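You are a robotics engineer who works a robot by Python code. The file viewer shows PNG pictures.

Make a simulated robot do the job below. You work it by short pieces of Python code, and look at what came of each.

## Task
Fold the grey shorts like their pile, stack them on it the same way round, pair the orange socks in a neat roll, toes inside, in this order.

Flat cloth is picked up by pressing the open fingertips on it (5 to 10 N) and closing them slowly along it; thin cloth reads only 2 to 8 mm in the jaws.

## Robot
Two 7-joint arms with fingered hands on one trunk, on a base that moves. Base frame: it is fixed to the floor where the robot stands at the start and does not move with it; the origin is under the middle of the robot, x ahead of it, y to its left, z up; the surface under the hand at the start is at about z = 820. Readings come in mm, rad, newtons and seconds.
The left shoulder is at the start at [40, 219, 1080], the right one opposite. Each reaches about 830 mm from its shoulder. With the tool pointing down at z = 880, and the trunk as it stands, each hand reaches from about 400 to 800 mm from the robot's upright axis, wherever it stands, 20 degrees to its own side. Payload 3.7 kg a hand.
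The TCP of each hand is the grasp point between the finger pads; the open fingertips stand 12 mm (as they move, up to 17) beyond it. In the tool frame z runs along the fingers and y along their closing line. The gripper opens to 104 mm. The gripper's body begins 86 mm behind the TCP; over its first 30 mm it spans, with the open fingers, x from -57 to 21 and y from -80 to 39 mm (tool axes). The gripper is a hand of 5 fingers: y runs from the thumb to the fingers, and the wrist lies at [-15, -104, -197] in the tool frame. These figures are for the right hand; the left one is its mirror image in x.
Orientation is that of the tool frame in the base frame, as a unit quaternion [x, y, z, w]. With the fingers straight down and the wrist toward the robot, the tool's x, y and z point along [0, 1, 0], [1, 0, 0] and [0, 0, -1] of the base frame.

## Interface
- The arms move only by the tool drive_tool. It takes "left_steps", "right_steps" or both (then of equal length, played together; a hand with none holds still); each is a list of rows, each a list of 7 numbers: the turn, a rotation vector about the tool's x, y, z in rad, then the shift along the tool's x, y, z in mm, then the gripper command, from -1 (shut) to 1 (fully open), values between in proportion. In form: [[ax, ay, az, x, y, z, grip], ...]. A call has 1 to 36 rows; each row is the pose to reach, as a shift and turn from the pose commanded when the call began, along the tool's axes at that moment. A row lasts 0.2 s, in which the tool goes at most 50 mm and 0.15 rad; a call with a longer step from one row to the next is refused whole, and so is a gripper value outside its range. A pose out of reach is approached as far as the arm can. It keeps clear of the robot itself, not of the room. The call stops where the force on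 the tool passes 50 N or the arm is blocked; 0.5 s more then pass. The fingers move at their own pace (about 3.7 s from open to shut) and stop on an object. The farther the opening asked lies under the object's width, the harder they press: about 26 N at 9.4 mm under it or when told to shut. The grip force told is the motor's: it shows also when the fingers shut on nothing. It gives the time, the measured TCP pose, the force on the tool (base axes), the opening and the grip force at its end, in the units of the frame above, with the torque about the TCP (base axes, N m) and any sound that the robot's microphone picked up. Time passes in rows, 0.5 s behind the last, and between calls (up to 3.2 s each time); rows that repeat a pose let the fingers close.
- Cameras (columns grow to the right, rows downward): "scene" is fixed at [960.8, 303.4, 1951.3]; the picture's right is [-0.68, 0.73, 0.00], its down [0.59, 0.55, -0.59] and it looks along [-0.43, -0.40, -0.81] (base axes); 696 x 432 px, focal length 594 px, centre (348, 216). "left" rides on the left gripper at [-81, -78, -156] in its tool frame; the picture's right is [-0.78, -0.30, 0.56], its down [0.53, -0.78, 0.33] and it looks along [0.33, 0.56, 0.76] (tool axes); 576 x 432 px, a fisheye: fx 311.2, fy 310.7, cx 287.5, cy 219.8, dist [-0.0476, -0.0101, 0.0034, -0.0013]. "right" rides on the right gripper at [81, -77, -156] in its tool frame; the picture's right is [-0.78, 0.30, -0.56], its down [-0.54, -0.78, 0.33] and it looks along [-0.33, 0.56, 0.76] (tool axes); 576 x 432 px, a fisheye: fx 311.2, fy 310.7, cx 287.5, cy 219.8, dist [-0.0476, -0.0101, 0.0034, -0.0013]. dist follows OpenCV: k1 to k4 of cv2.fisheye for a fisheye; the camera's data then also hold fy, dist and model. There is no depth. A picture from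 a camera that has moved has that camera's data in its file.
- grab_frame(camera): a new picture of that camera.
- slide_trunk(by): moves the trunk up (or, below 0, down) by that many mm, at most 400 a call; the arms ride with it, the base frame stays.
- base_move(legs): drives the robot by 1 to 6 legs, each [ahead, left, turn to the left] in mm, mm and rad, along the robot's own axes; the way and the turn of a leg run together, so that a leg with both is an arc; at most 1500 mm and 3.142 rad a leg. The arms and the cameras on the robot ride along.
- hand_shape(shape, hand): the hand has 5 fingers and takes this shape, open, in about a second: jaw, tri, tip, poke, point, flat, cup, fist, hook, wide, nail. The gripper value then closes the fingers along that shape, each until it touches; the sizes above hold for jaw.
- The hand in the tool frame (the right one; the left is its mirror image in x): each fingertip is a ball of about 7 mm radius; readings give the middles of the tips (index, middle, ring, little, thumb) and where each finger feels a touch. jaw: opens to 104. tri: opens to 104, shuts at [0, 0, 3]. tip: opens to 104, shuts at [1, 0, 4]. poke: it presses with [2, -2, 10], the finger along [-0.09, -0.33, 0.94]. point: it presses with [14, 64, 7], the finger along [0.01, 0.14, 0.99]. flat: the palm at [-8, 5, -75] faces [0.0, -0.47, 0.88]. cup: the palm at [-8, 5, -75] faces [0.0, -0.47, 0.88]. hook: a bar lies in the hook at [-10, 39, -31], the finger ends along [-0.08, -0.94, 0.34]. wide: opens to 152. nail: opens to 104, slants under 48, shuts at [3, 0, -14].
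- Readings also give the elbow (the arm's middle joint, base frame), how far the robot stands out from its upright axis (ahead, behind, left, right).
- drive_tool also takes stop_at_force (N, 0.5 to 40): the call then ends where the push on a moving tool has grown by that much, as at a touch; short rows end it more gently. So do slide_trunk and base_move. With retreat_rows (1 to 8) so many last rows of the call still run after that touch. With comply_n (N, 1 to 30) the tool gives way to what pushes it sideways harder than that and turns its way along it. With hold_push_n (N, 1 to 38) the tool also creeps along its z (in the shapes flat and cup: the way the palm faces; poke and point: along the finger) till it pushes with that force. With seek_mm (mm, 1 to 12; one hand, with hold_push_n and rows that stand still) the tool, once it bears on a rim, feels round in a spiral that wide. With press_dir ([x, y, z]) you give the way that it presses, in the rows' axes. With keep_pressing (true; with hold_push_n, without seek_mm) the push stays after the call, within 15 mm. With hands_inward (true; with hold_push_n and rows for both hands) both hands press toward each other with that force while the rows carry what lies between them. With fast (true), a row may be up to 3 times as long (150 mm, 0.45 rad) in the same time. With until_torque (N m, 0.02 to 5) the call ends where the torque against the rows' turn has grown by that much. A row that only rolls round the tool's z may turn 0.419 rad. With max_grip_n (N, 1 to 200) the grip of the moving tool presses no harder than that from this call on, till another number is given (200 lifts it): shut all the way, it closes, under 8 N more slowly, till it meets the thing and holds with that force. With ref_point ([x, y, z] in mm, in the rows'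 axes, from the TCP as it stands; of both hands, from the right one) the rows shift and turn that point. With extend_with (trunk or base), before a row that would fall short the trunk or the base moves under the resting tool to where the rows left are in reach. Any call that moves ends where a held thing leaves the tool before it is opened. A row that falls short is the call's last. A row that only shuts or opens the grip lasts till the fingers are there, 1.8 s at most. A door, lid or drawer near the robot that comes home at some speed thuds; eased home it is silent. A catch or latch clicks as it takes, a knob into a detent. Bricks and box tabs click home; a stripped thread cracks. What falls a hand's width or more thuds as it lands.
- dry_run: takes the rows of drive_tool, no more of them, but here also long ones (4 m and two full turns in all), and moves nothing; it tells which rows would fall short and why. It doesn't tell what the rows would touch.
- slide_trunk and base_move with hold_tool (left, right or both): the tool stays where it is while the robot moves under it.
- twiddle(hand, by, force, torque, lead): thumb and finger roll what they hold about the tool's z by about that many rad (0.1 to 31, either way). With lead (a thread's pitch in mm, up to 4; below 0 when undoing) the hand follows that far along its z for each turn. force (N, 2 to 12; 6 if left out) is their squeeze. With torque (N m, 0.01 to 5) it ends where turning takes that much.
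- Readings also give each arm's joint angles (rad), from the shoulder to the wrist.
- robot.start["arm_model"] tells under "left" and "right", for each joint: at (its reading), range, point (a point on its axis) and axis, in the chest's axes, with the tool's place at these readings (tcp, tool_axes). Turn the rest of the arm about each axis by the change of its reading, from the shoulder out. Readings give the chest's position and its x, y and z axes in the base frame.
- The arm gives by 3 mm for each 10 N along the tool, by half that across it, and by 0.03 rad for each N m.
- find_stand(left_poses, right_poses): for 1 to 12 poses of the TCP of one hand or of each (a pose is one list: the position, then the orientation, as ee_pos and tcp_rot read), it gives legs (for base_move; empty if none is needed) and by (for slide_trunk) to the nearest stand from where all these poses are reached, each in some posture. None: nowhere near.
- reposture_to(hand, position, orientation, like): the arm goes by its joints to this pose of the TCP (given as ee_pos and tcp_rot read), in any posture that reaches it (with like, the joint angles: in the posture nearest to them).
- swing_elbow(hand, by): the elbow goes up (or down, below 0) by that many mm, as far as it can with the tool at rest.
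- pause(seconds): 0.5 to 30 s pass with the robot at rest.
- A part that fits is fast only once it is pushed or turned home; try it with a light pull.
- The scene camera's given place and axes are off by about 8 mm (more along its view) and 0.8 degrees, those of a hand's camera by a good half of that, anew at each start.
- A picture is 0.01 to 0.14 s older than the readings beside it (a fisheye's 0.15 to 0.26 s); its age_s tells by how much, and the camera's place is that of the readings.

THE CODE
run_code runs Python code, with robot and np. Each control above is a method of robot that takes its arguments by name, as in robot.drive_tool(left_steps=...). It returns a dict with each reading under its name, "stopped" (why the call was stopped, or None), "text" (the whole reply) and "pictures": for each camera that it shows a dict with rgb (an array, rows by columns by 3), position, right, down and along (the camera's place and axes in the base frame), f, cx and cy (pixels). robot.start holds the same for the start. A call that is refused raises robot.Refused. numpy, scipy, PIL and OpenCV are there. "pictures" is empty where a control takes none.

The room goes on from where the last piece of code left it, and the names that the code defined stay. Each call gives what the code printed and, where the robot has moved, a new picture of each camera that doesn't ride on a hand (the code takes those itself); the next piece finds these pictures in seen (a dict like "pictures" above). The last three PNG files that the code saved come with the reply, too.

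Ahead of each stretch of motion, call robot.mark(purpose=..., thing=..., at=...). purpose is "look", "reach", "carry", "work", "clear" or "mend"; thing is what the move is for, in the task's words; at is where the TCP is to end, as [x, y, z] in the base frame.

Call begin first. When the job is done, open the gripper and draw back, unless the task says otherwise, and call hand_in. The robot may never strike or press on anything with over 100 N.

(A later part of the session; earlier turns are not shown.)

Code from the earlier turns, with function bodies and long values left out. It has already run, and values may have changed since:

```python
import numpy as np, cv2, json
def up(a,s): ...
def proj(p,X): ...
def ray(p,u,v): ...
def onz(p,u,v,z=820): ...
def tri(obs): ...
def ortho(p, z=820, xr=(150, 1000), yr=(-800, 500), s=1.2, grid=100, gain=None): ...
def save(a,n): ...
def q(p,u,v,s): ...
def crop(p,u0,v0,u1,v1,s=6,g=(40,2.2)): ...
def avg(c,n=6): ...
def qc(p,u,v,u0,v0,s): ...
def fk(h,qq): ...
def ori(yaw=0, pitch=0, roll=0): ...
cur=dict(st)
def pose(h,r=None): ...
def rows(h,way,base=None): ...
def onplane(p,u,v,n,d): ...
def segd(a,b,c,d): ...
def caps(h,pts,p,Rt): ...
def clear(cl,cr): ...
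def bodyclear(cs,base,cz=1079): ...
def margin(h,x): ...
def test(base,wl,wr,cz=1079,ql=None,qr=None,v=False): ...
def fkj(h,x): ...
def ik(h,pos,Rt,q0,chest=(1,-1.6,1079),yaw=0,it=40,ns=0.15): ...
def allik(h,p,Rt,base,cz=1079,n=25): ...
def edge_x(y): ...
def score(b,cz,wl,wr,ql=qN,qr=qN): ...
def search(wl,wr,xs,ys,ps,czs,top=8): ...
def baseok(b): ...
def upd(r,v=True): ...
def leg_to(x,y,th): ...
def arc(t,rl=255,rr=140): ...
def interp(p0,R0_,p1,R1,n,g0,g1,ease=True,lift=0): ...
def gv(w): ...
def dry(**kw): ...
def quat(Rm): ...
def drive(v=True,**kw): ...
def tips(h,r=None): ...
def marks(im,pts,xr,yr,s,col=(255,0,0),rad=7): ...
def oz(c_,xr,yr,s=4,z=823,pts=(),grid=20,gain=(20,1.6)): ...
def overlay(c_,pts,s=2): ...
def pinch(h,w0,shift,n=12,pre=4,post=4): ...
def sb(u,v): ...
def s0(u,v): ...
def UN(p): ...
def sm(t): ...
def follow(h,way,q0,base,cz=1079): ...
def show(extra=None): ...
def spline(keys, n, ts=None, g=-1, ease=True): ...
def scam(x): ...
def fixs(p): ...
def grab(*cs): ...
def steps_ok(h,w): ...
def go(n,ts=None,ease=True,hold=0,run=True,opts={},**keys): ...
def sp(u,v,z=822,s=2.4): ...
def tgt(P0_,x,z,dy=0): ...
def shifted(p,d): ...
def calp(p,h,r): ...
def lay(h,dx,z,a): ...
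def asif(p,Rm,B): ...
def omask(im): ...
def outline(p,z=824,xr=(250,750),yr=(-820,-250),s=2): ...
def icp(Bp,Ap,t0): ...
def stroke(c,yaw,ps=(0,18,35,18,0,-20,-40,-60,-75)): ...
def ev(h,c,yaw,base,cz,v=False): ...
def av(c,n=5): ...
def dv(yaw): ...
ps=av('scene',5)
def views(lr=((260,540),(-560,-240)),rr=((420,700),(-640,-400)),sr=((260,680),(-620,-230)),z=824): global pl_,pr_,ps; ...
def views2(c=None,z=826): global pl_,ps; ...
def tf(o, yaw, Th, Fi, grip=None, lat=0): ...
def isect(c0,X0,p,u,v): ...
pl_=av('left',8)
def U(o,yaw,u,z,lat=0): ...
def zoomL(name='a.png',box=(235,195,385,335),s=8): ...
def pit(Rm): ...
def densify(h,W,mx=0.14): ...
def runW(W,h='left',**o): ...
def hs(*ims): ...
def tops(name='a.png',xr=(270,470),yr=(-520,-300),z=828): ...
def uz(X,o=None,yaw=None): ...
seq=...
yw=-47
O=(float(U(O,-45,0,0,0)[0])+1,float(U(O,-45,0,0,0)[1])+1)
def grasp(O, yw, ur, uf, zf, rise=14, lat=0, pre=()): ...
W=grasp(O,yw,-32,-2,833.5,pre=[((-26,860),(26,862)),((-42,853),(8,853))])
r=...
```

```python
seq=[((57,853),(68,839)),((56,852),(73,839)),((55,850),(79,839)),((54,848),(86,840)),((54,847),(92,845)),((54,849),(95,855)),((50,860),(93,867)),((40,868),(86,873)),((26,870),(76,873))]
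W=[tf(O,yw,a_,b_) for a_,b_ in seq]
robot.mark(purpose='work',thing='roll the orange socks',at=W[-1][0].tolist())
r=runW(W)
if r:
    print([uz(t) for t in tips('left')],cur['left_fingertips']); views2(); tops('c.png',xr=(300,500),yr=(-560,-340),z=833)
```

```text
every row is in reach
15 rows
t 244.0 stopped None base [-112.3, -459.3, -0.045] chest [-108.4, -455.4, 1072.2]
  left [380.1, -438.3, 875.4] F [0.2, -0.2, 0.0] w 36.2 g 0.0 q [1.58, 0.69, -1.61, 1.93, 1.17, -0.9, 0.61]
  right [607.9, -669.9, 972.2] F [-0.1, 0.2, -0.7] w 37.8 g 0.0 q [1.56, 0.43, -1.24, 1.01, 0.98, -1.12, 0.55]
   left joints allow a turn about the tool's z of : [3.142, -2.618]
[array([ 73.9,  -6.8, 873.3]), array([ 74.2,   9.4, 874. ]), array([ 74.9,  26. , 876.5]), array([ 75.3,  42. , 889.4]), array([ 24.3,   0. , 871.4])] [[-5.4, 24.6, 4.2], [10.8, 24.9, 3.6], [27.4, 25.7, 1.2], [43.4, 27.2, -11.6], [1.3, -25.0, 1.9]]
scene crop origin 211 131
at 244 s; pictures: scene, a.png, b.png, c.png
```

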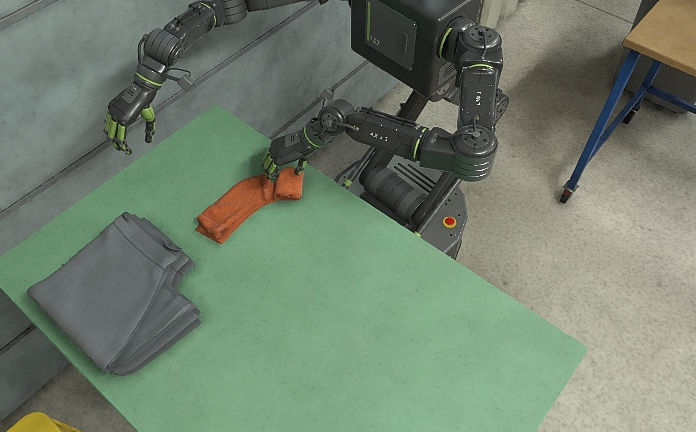

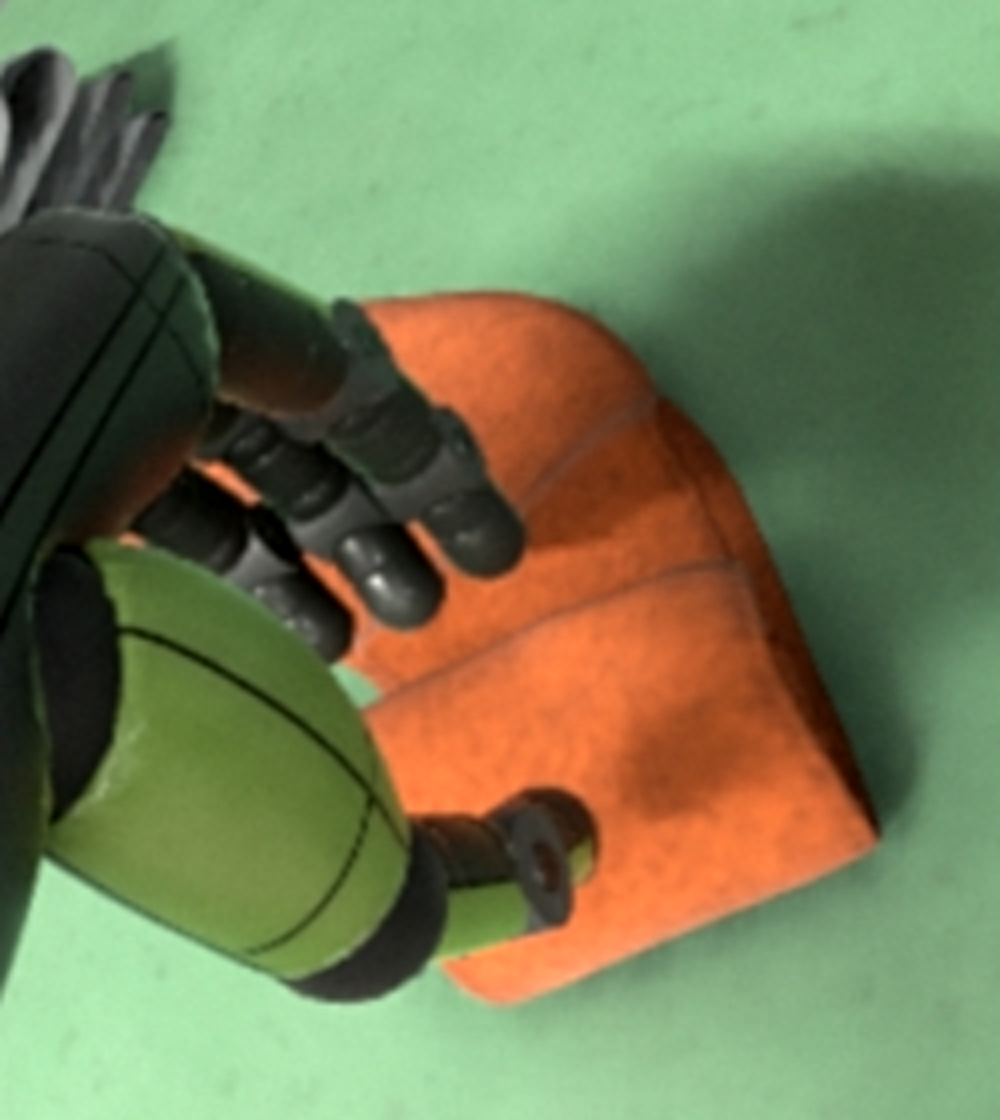

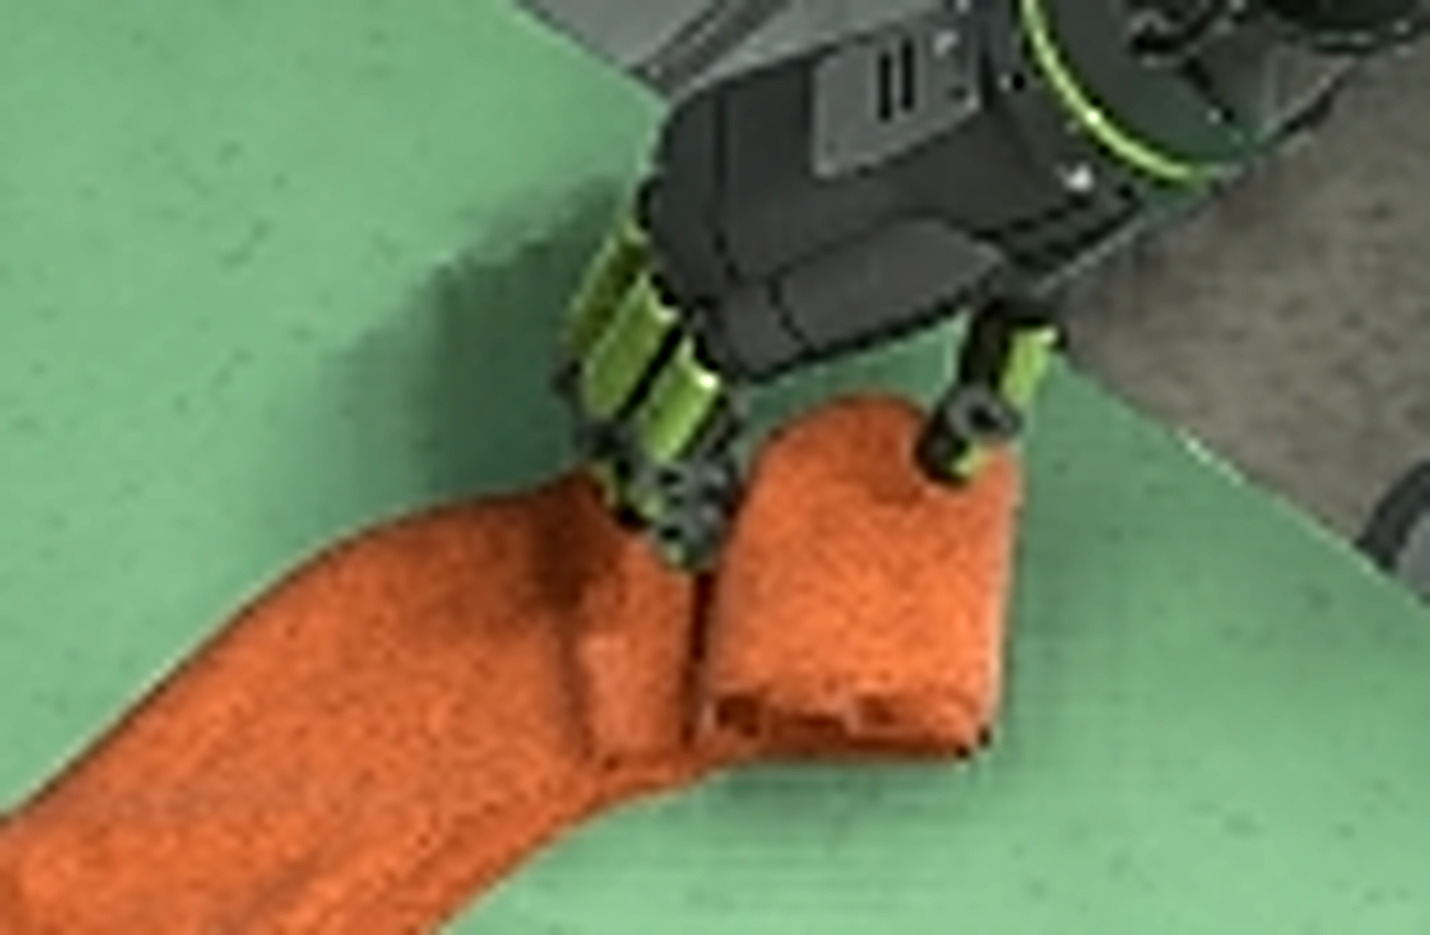

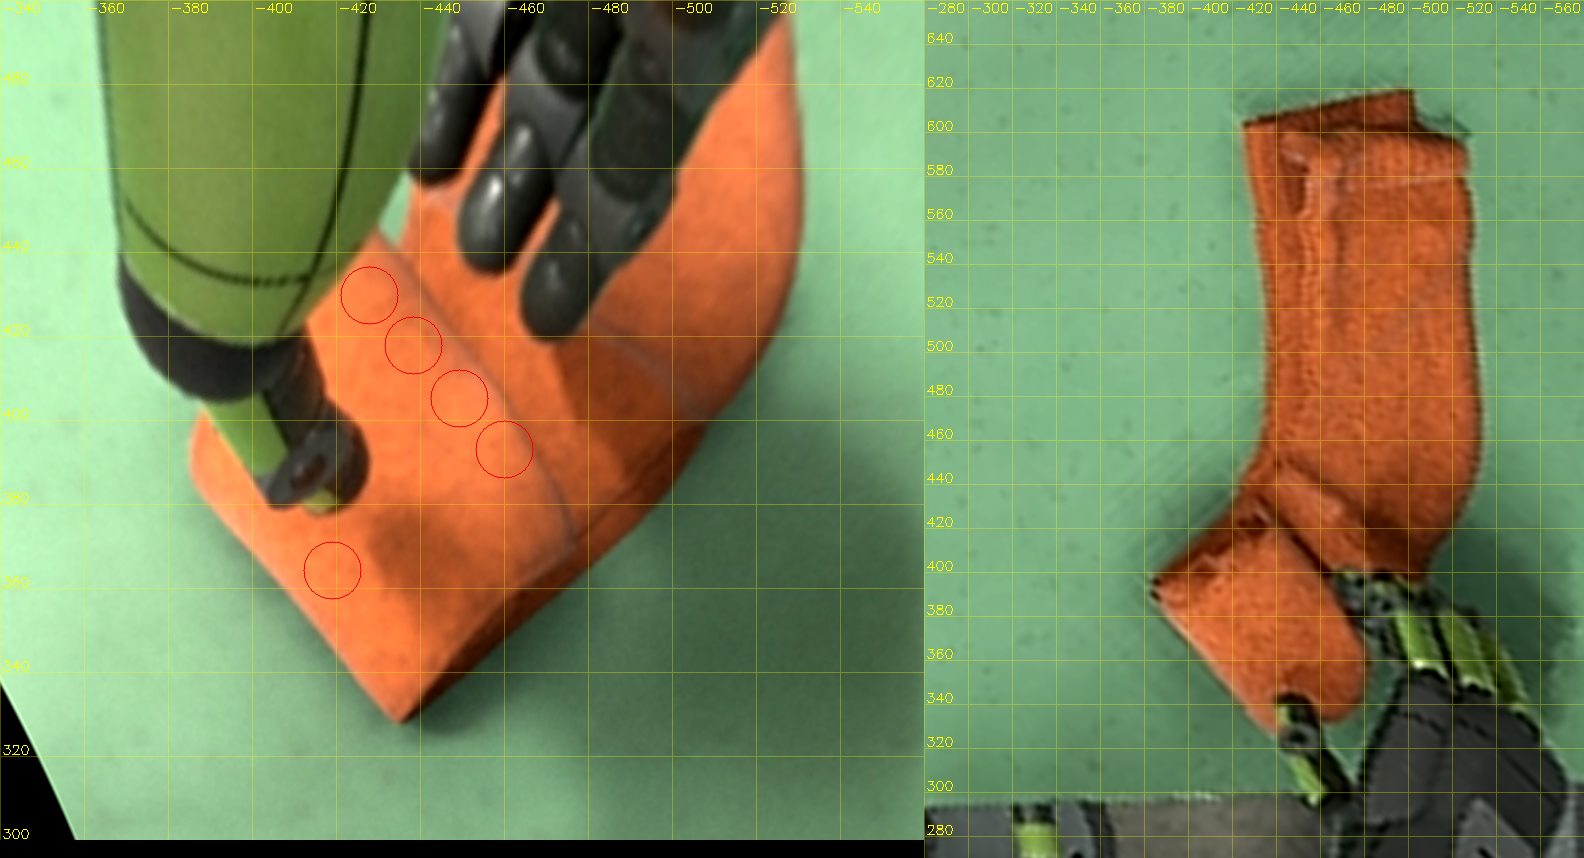

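```python
qL=np.array(cur['left_joint angles'])
def flipW(Rr,y0,y1,Lc,back=0,zend=858,zpk=885):
    d0=dv(y0); dm=dv((y0+y1)/2); R3=np.array([Rr[0],Rr[1],0.]); e=R3+dm*Lc-dv(y1)*back
    s=R3+d0*17
    return [(R3+d0*8+[0,0,865],ori(y0,10,0)),(R3+d0*8+[0,0,840],ori(y0,30,0)),(s+[0,0,839],ori(y0,20,0)),(s+(e-s)*0.12+[0,0,zpk-15],ori(y0+(y1-y0)*.2,-5,0)),(s+(e-s)*0.4+[0,0,zpk],ori((y0+y1)/2,-30,0)),(s+(e-s)*0.75+[0,0,zpk-8],ori(y0+(y1-y0)*.8,-48,0)),(e+[0,0,zend],ori(y1,-58,0)),(e+dv(y1)*15+[0,0,zend],ori(y1,-20,0))]
FL=flipW((358,-410),-51,-23,108,10)+flipW((385,-445),-23,5,125,60)+flipW((375,-470),5,5,140,70)
res=[]
for bx in(-60,-30,0,30):
    for by in(-461,-420):
        for th in(-0.4,-0.25,-0.045):
            for cz in(1075,1130):
                F=follow('left',FL[:1]*2+FL,qL,(bx,by,th),cz)[2:]
                e=[x[1]+300*x[2] for x in F]; m=[margin('left',x[0]) for x in F]
                res.append((round(max(e),1),round(min(m),2),round(min(bodyclear(x[4],(bx,by,th),cz) for x in F)),bx,by,th,cz,int(np.argmin(m)),round(min(x[0][3] for x in F),2)))
res.sort(key=lambda r_:(r_[0]>3,-r_[1],r_[0]))
for r_ in res[:16]: print([float(x) for x in r_])
```

```text
[0.0, 0.15, 106.0, -60.0, -461.0, -0.045, 1075.0, 6.0, 0.33]
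[0.0, 0.14, 78.0, -30.0, -420.0, -0.045, 1075.0, 1.0, 0.51]
[0.0, 0.12, 77.0, -30.0, -461.0, -0.045, 1075.0, 1.0, 0.76]
[0.0, 0.1, 85.0, -30.0, -420.0, -0.045, 1130.0, 17.0, 0.41]
[0.0, 0.08, 111.0, -60.0, -420.0, -0.25, 1075.0, 1.0, 0.76]
[0.0, 0.08, 116.0, -60.0, -420.0, -0.25, 1130.0, 17.0, 0.7]
[0.0, 0.08, 83.0, -30.0, -461.0, -0.045, 1130.0, 17.0, 0.71]
[1.7, 0.07, 112.0, -60.0, -461.0, -0.045, 1130.0, 6.0, 0.13]
[0.0, 0.06, 101.0, -60.0, -461.0, -0.25, 1075.0, 9.0, 0.93]
[0.0, 0.04, 106.0, -60.0, -461.0, -0.25, 1130.0, 17.0, 0.89]
[0.0, 0.04, 48.0, 0.0, -420.0, -0.045, 1075.0, 1.0, 0.83]
[0.0, 0.02, 96.0, -60.0, -461.0, -0.4, 1130.0, 17.0, 1.15]
[0.0, 0.02, 100.0, -60.0, -420.0, -0.4, 1130.0, 17.0, 1.01]
[0.0, 0.02, 79.0, -30.0, -461.0, -0.25, 1130.0, 17.0, 1.1]
[0.0, 0.02, 88.0, -30.0, -420.0, -0.25, 1130.0, 17.0, 0.95]
[0.0, 0.02, 47.0, 0.0, -461.0, -0.045, 1075.0, 1.0, 1.0]
at 244 s; pictures: none, as the robot has not moved
```

```python
O=(358.,-410.5); yw=-51
robot.mark(purpose='reach',thing='rear fold of the sock roll',at=U(O,yw,17,839).tolist())
r=upd(robot.base_move(legs=[leg_to(-46,-460,-0.045)],hold_tool='left'))
seq=[((-6,867),(45,869)),((-17,851),(31,863)),((-16,834),(28,854)),((-13,826.5),(27,846)),((-8,826.5),(27,841.5)),((-3,826.5),(27,839.5)),((2,827.5),(27,839)),((6,830),(26.5,839)),((9,832),(26,839))]
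W=[tf(O,yw,a_,b_) for a_,b_ in seq]+[tf(O,yw,(10,833),(26,839.5),grip=-1)]*3
r=runW(W)
if r:
    print([uz(t) for t in tips('left')],cur['left_fingertips']); views2()
```

```text
t 246.1 stopped None base [-45.1, -458.1, -0.044] chest [-43.4, -456.7, 1072.2]
  left [379.4, -438.3, 875.3] F [-0.1, -0.3, -0.1] w 36.2 g 0.1 q [1.56, 0.74, -1.59, 2.18, 1.03, -1.0, 0.82]
  right [673.0, -671.2, 972.7] F [0.1, 0.1, -0.8] w 37.8 g 0.0 q [1.56, 0.43, -1.24, 1.01, 0.98, -1.12, 0.55]
every row is in reach
14 rows
t 249.4 stopped None base [-45.1, -458.1, -0.044] chest [-43.5, -455.7, 1072.1]
  left [369.1, -422.9, 839.6] F [-0.1, 0.3, 0.1] w 8.1 g 25.3 q [1.17, 0.99, -1.52, 2.32, 0.43, -0.63, 0.92]
  right [673.3, -670.4, 972.3] F [0.1, -0.1, -0.7] w 37.8 g 0.0 q [1.56, 0.43, -1.24, 1.0, 0.98, -1.11, 0.55]
   left_mean force : [-0.15, 0.29, 0.23]
   right_mean force : [0.13, 0.05, -0.63]
   left joints allow a turn about the tool's z of : [0.698, -1.396]
[array([ 29.9,  -6.5, 841.2]), array([ 27.5,  12.5, 841.2]), array([ 22.7,  28.3, 842.5]), array([ 19.7,  41.9, 854.1]), array([ 14.3,  -2.4, 840.6])] [[-7.3, 12.7, 4.2], [11.7, 10.5, 3.2], [27.5, 6.7, 0.1], [41.1, 8.9, -11.6], [-3.2, -1.7, -1.9]]
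scene crop origin 219 132
at 249 s; pictures: scene, a.png, b.png
```

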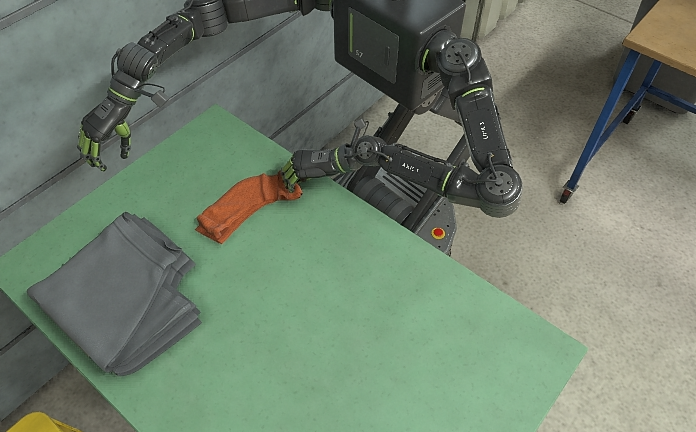

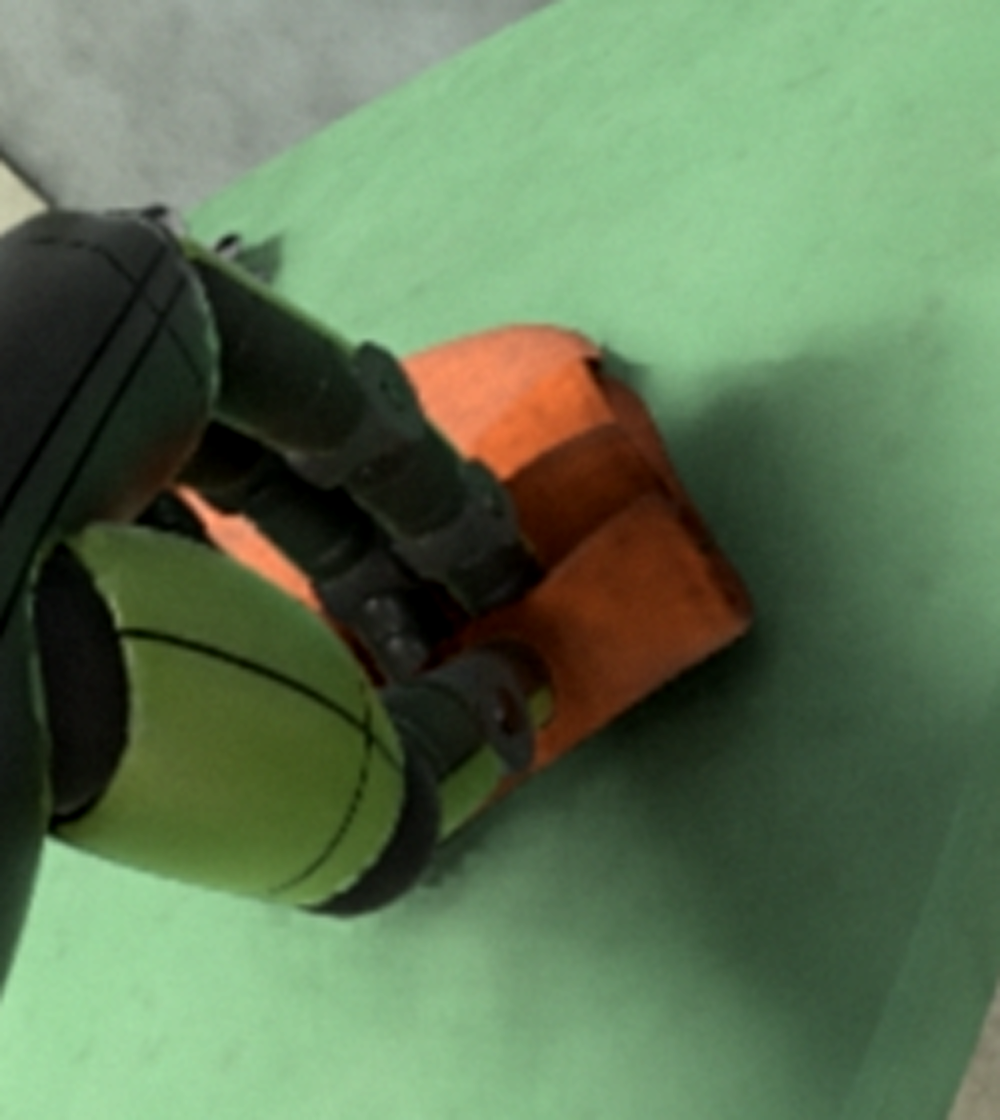

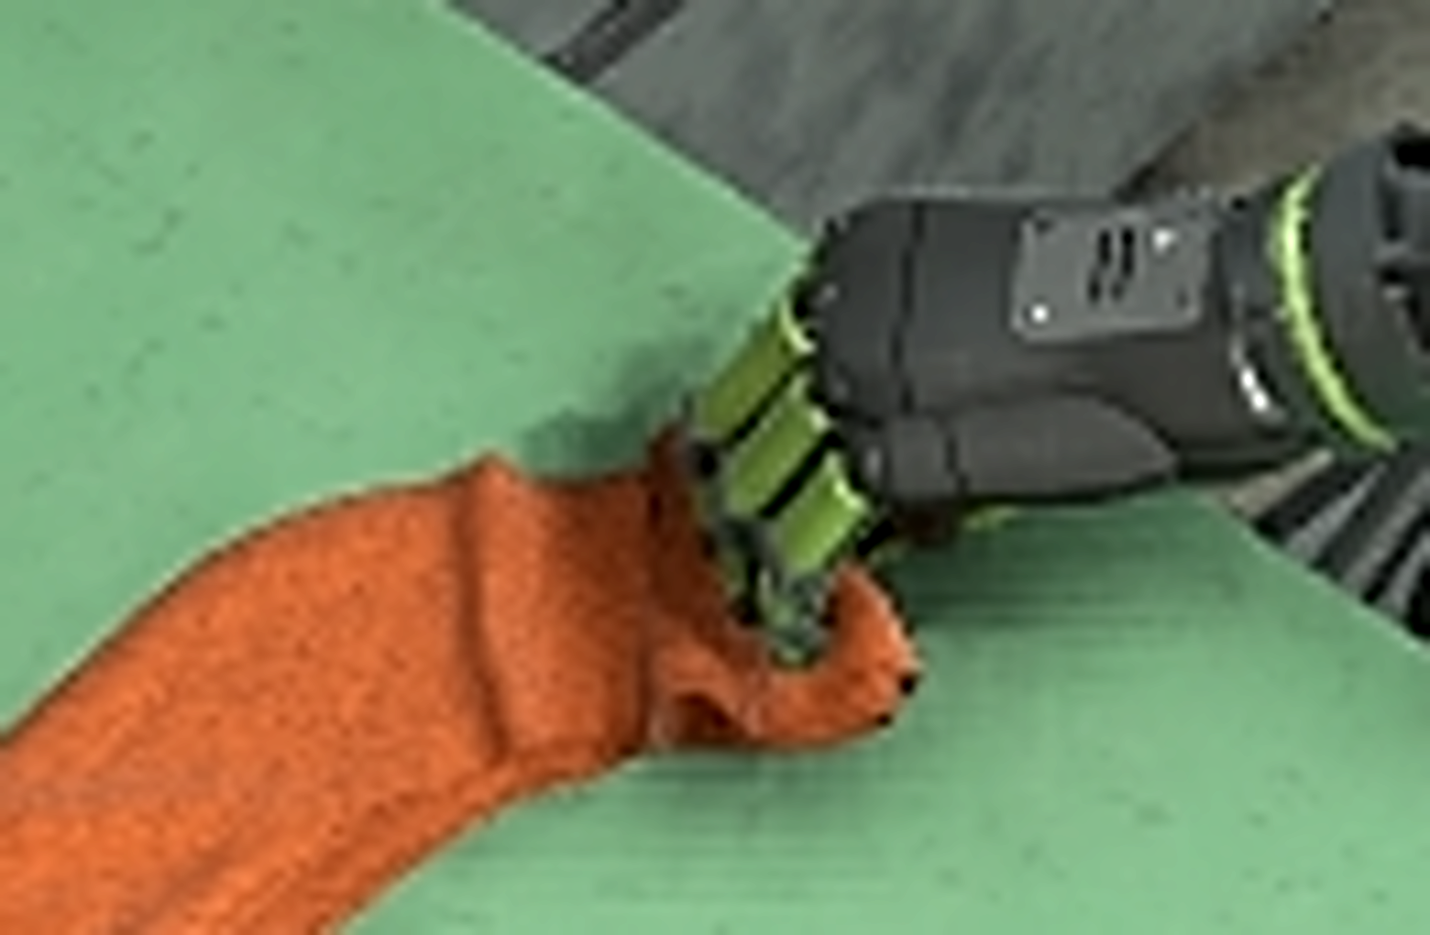

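```python
K=flipW(O,-51,-23,108,0,zend=859,zpk=885)[3:7]
for k in K: print(k[0].round())
robot.mark(purpose='work',thing='roll the orange socks',at=K[-1][0].tolist())
r=go(15,ts=[0,.28,.55,.8,1],left=K)
if r:
    print([uz(t) for t in tips('left')],cur['left_fingertips']); views2(c=pose('left')[0]-dv(-30)*30); tops('c.png',xr=(340,540),yr=(-580,-360),z=838)
```

```text
[ 378. -430.  870.]
[ 399. -444.  885.]
[ 425. -463.  877.]
[ 444. -475.  859.]
every row is in reach
t 253.2 stopped None base [-45.1, -458.1, -0.044] chest [-42.3, -457.5, 1071.7]
  left [445.7, -476.9, 857.8] F [0.0, -0.6, 0.2] w 1.4 g 26.5 q [1.56, -0.28, -1.7, 0.26, 1.76, -1.88, 0.2]
  right [673.7, -672.2, 972.2] F [0.0, -0.3, -1.0] w 37.8 g 0.1 q [1.56, 0.43, -1.24, 1.01, 0.98, -1.12, 0.55]
   left joints allow a turn about the tool's z of : [0.175, -0.175]
[array([113.1,  20.2, 844.1]), array([102.4,  35.4, 851.5]), array([ 95.2,  51.7, 855.5]), array([ 97.7,  70. , 860. ]), array([107.3,  23.6, 859.8])] [[-8.4, 13.1, 4.9], [10.0, 5.5, 3.0], [27.8, 2.8, -0.1], [42.8, 4.6, -11.6], [-2.7, -2.2, -0.3]]
scene crop origin 193 135
at 253 s; pictures: scene, a.png, b.png, c.png
```

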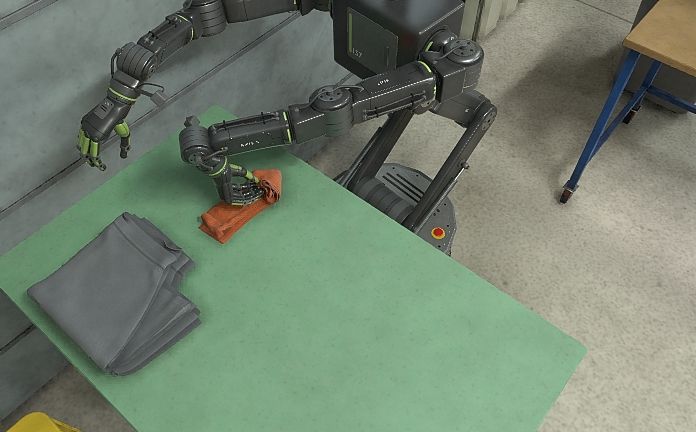

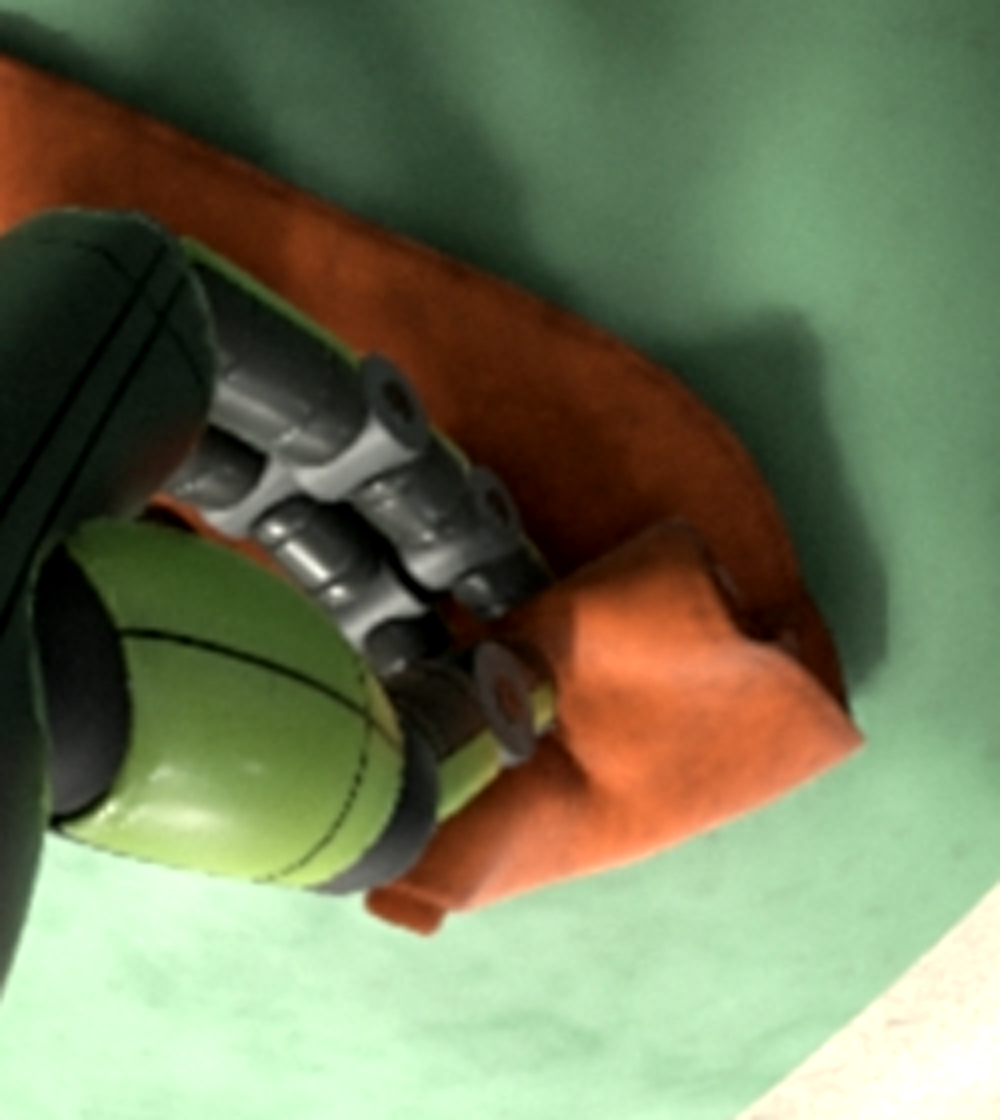

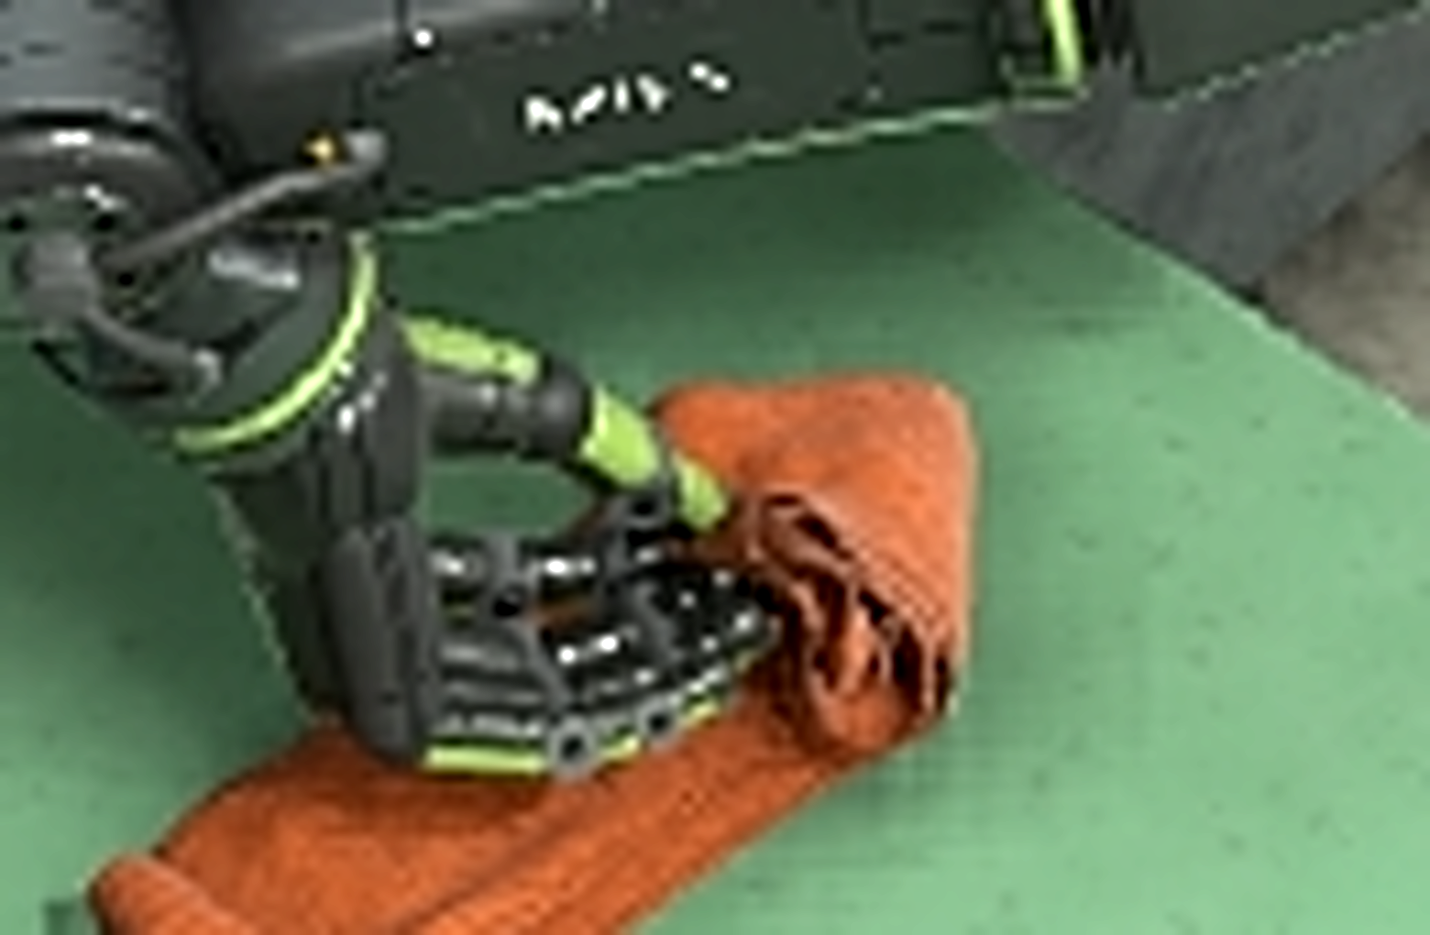

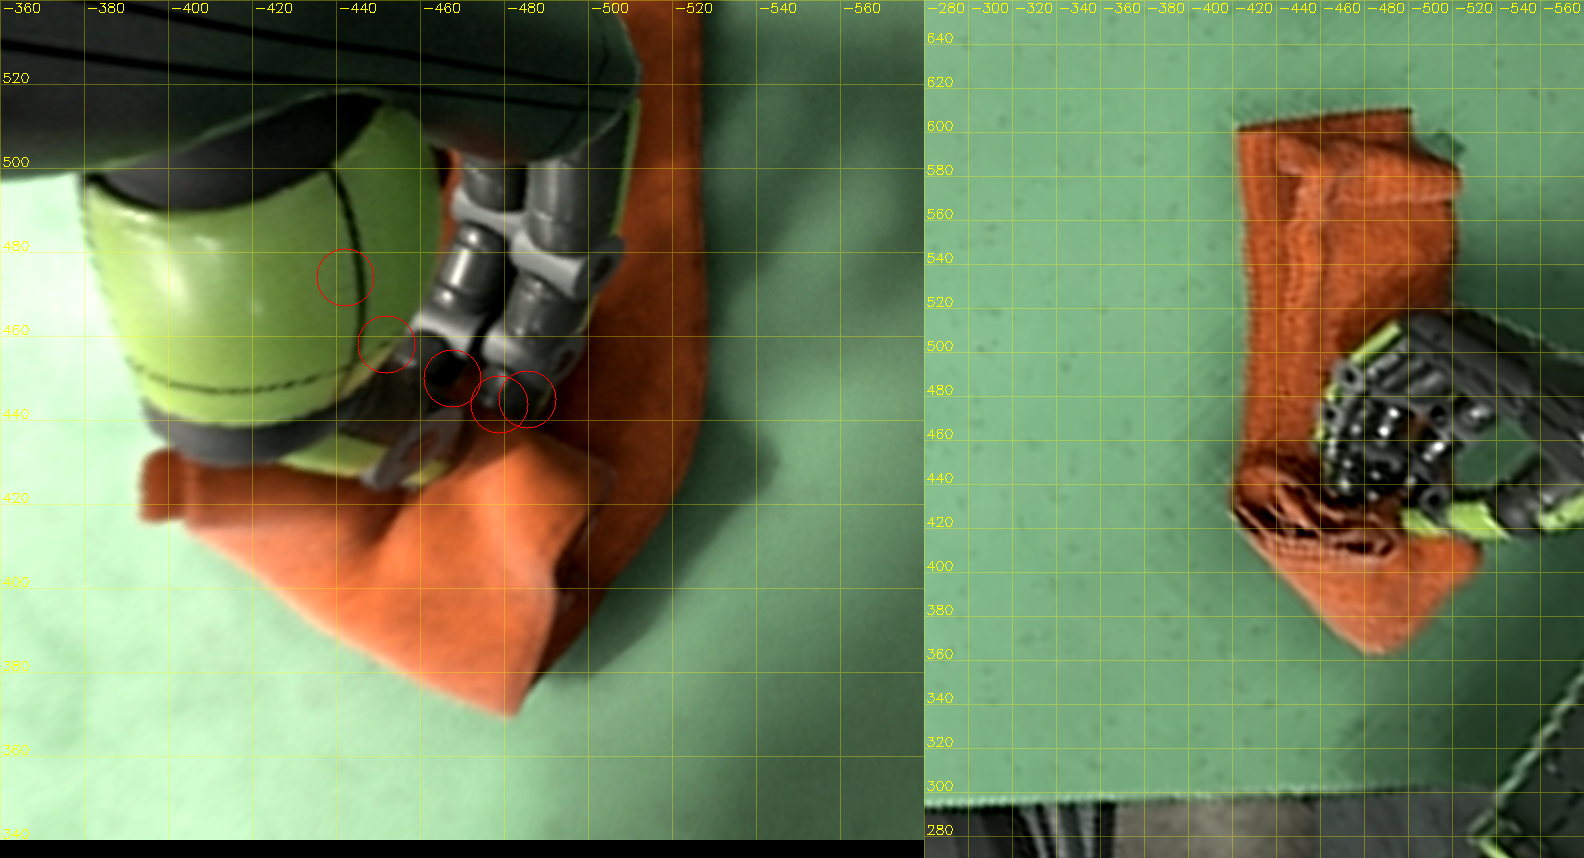

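```python
so=(193,135); O2=(445.7,-476.9)
for nm,l,s_ in (('inner top',(372,898),(785,497)),('inner top b',(430,932),(830,520)),('outer front',(680,520),(668,392)),('outer rear',(862,740),(945,385))):
    X,e=tri([qc(pl_,*l,170,100,4),qc(ps,*s_,*so,11)]); print(nm,X.round(1),np.round(e,1),uz(X,O2,-23))
for nm,s_ in (('inner bottom',(850,760)),('inner rear bottom',(950,712))):
    print(nm,[uz(onz(*qc(ps,*s_,*so,11),z=z),O2,-23) for z in (822,832)])
ps=av('scene',10); save(crop(ps,243,160,293,215,20,g=(10,1.6)),'a.png')
```

```text
inner top [ 444.5 -447.9  885.7] [5.3 5.3] [-12.4  26.2 885.7]
inner top b [ 435.1 -440.9  880.1] [1.2 1.2] [-23.8  29.  880.1]
outer front [ 426.5 -511.5  853.2] [6.3 6.3] [ -4.2 -39.3 853.2]
outer rear [ 367.8 -480.9  835.5] [0.3 0.3] [-70.1 -34.1 835.5]
inner bottom [array([-16. ,  46.1, 822. ]), array([-14.3,  53.7, 832. ])]
inner rear bottom [array([-40.5,  43. , 822. ]), array([-38.6,  50.6, 832. ])]
at 253 s; pictures: a.png
```

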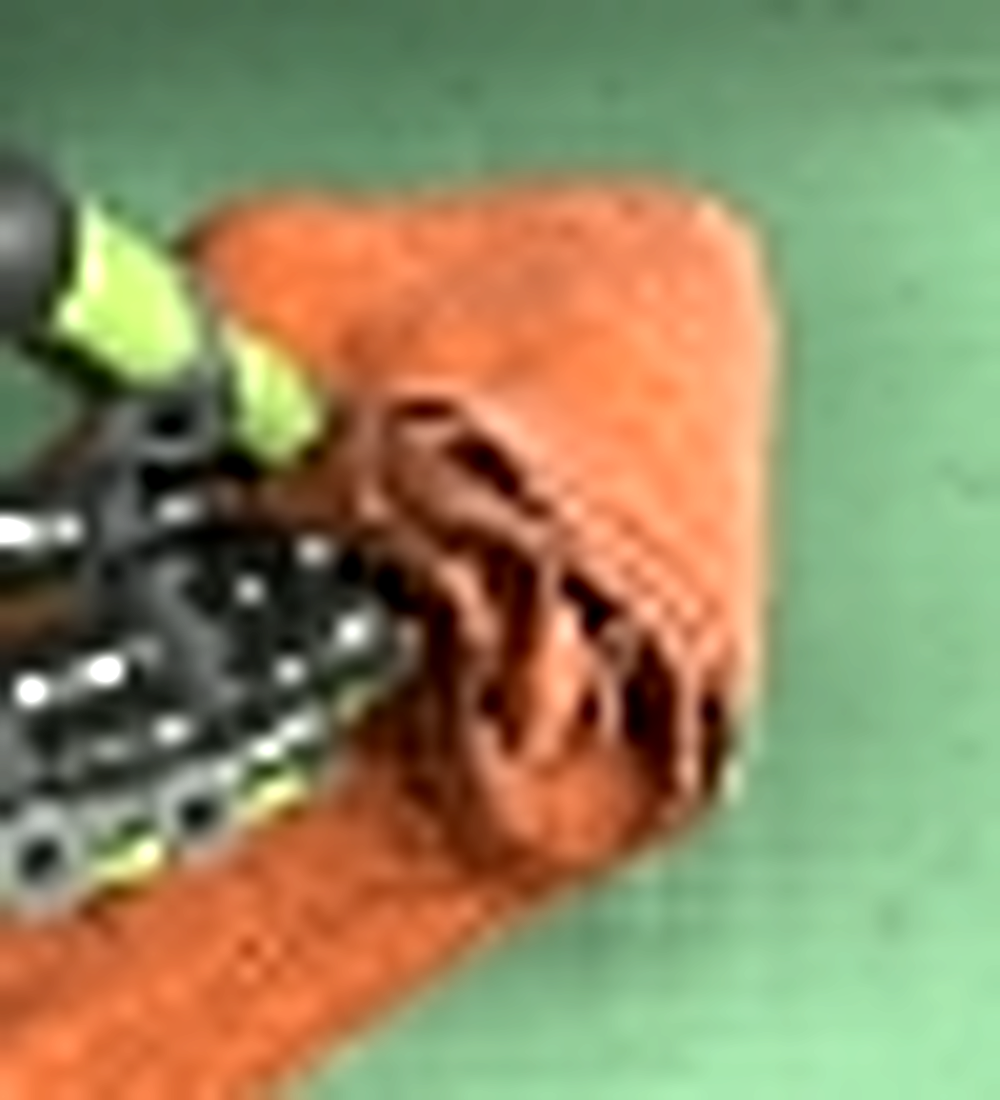

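```python
robot.mark(purpose='work',thing='roll the orange socks',at=[465.,-496.,855.])
r=go(5,ts=[0,.5,1],left=[(np.array([455,-487,858.]),ori(-27,-53,0)),(np.array([465,-496,854.]),ori(-31,-48,0))])
if r:
    print(tips('left').round(),cur['left_fingertips']); views2(c=pose('left')[0]-dv(-30)*30); tops('c.png',xr=(340,540),yr=(-580,-360),z=838)
```

```text
every row is in reach
t 255.3 stopped None base [-45.1, -458.1, -0.044] chest [-42.3, -457.2, 1071.7]
  left [463.2, -493.9, 854.9] F [-0.3, -0.1, 0.2] w 1.4 g 25.9 q [1.59, -0.19, -1.68, 0.53, 1.72, -1.71, 0.22]
  right [673.7, -672.0, 972.2] F [0.2, -0.1, -0.6] w 37.8 g 0.0 q [1.56, 0.44, -1.24, 1.01, 0.98, -1.12, 0.55]
   left joints allow a turn about the tool's z of : [0.349, -0.524]
[[ 463. -504.  842.]
 [ 470. -486.  849.]
 [ 479. -471.  853.]
 [ 495. -463.  859.]
 [ 461. -497.  856.]] [[-8.4, 13.1, 4.9], [10.0, 5.5, 3.0], [27.8, 2.8, -0.1], [42.8, 4.6, -11.6], [-3.7, -1.5, -0.2]]
scene crop origin 183 136
at 255 s; pictures: scene, a.png, b.png, c.png
```

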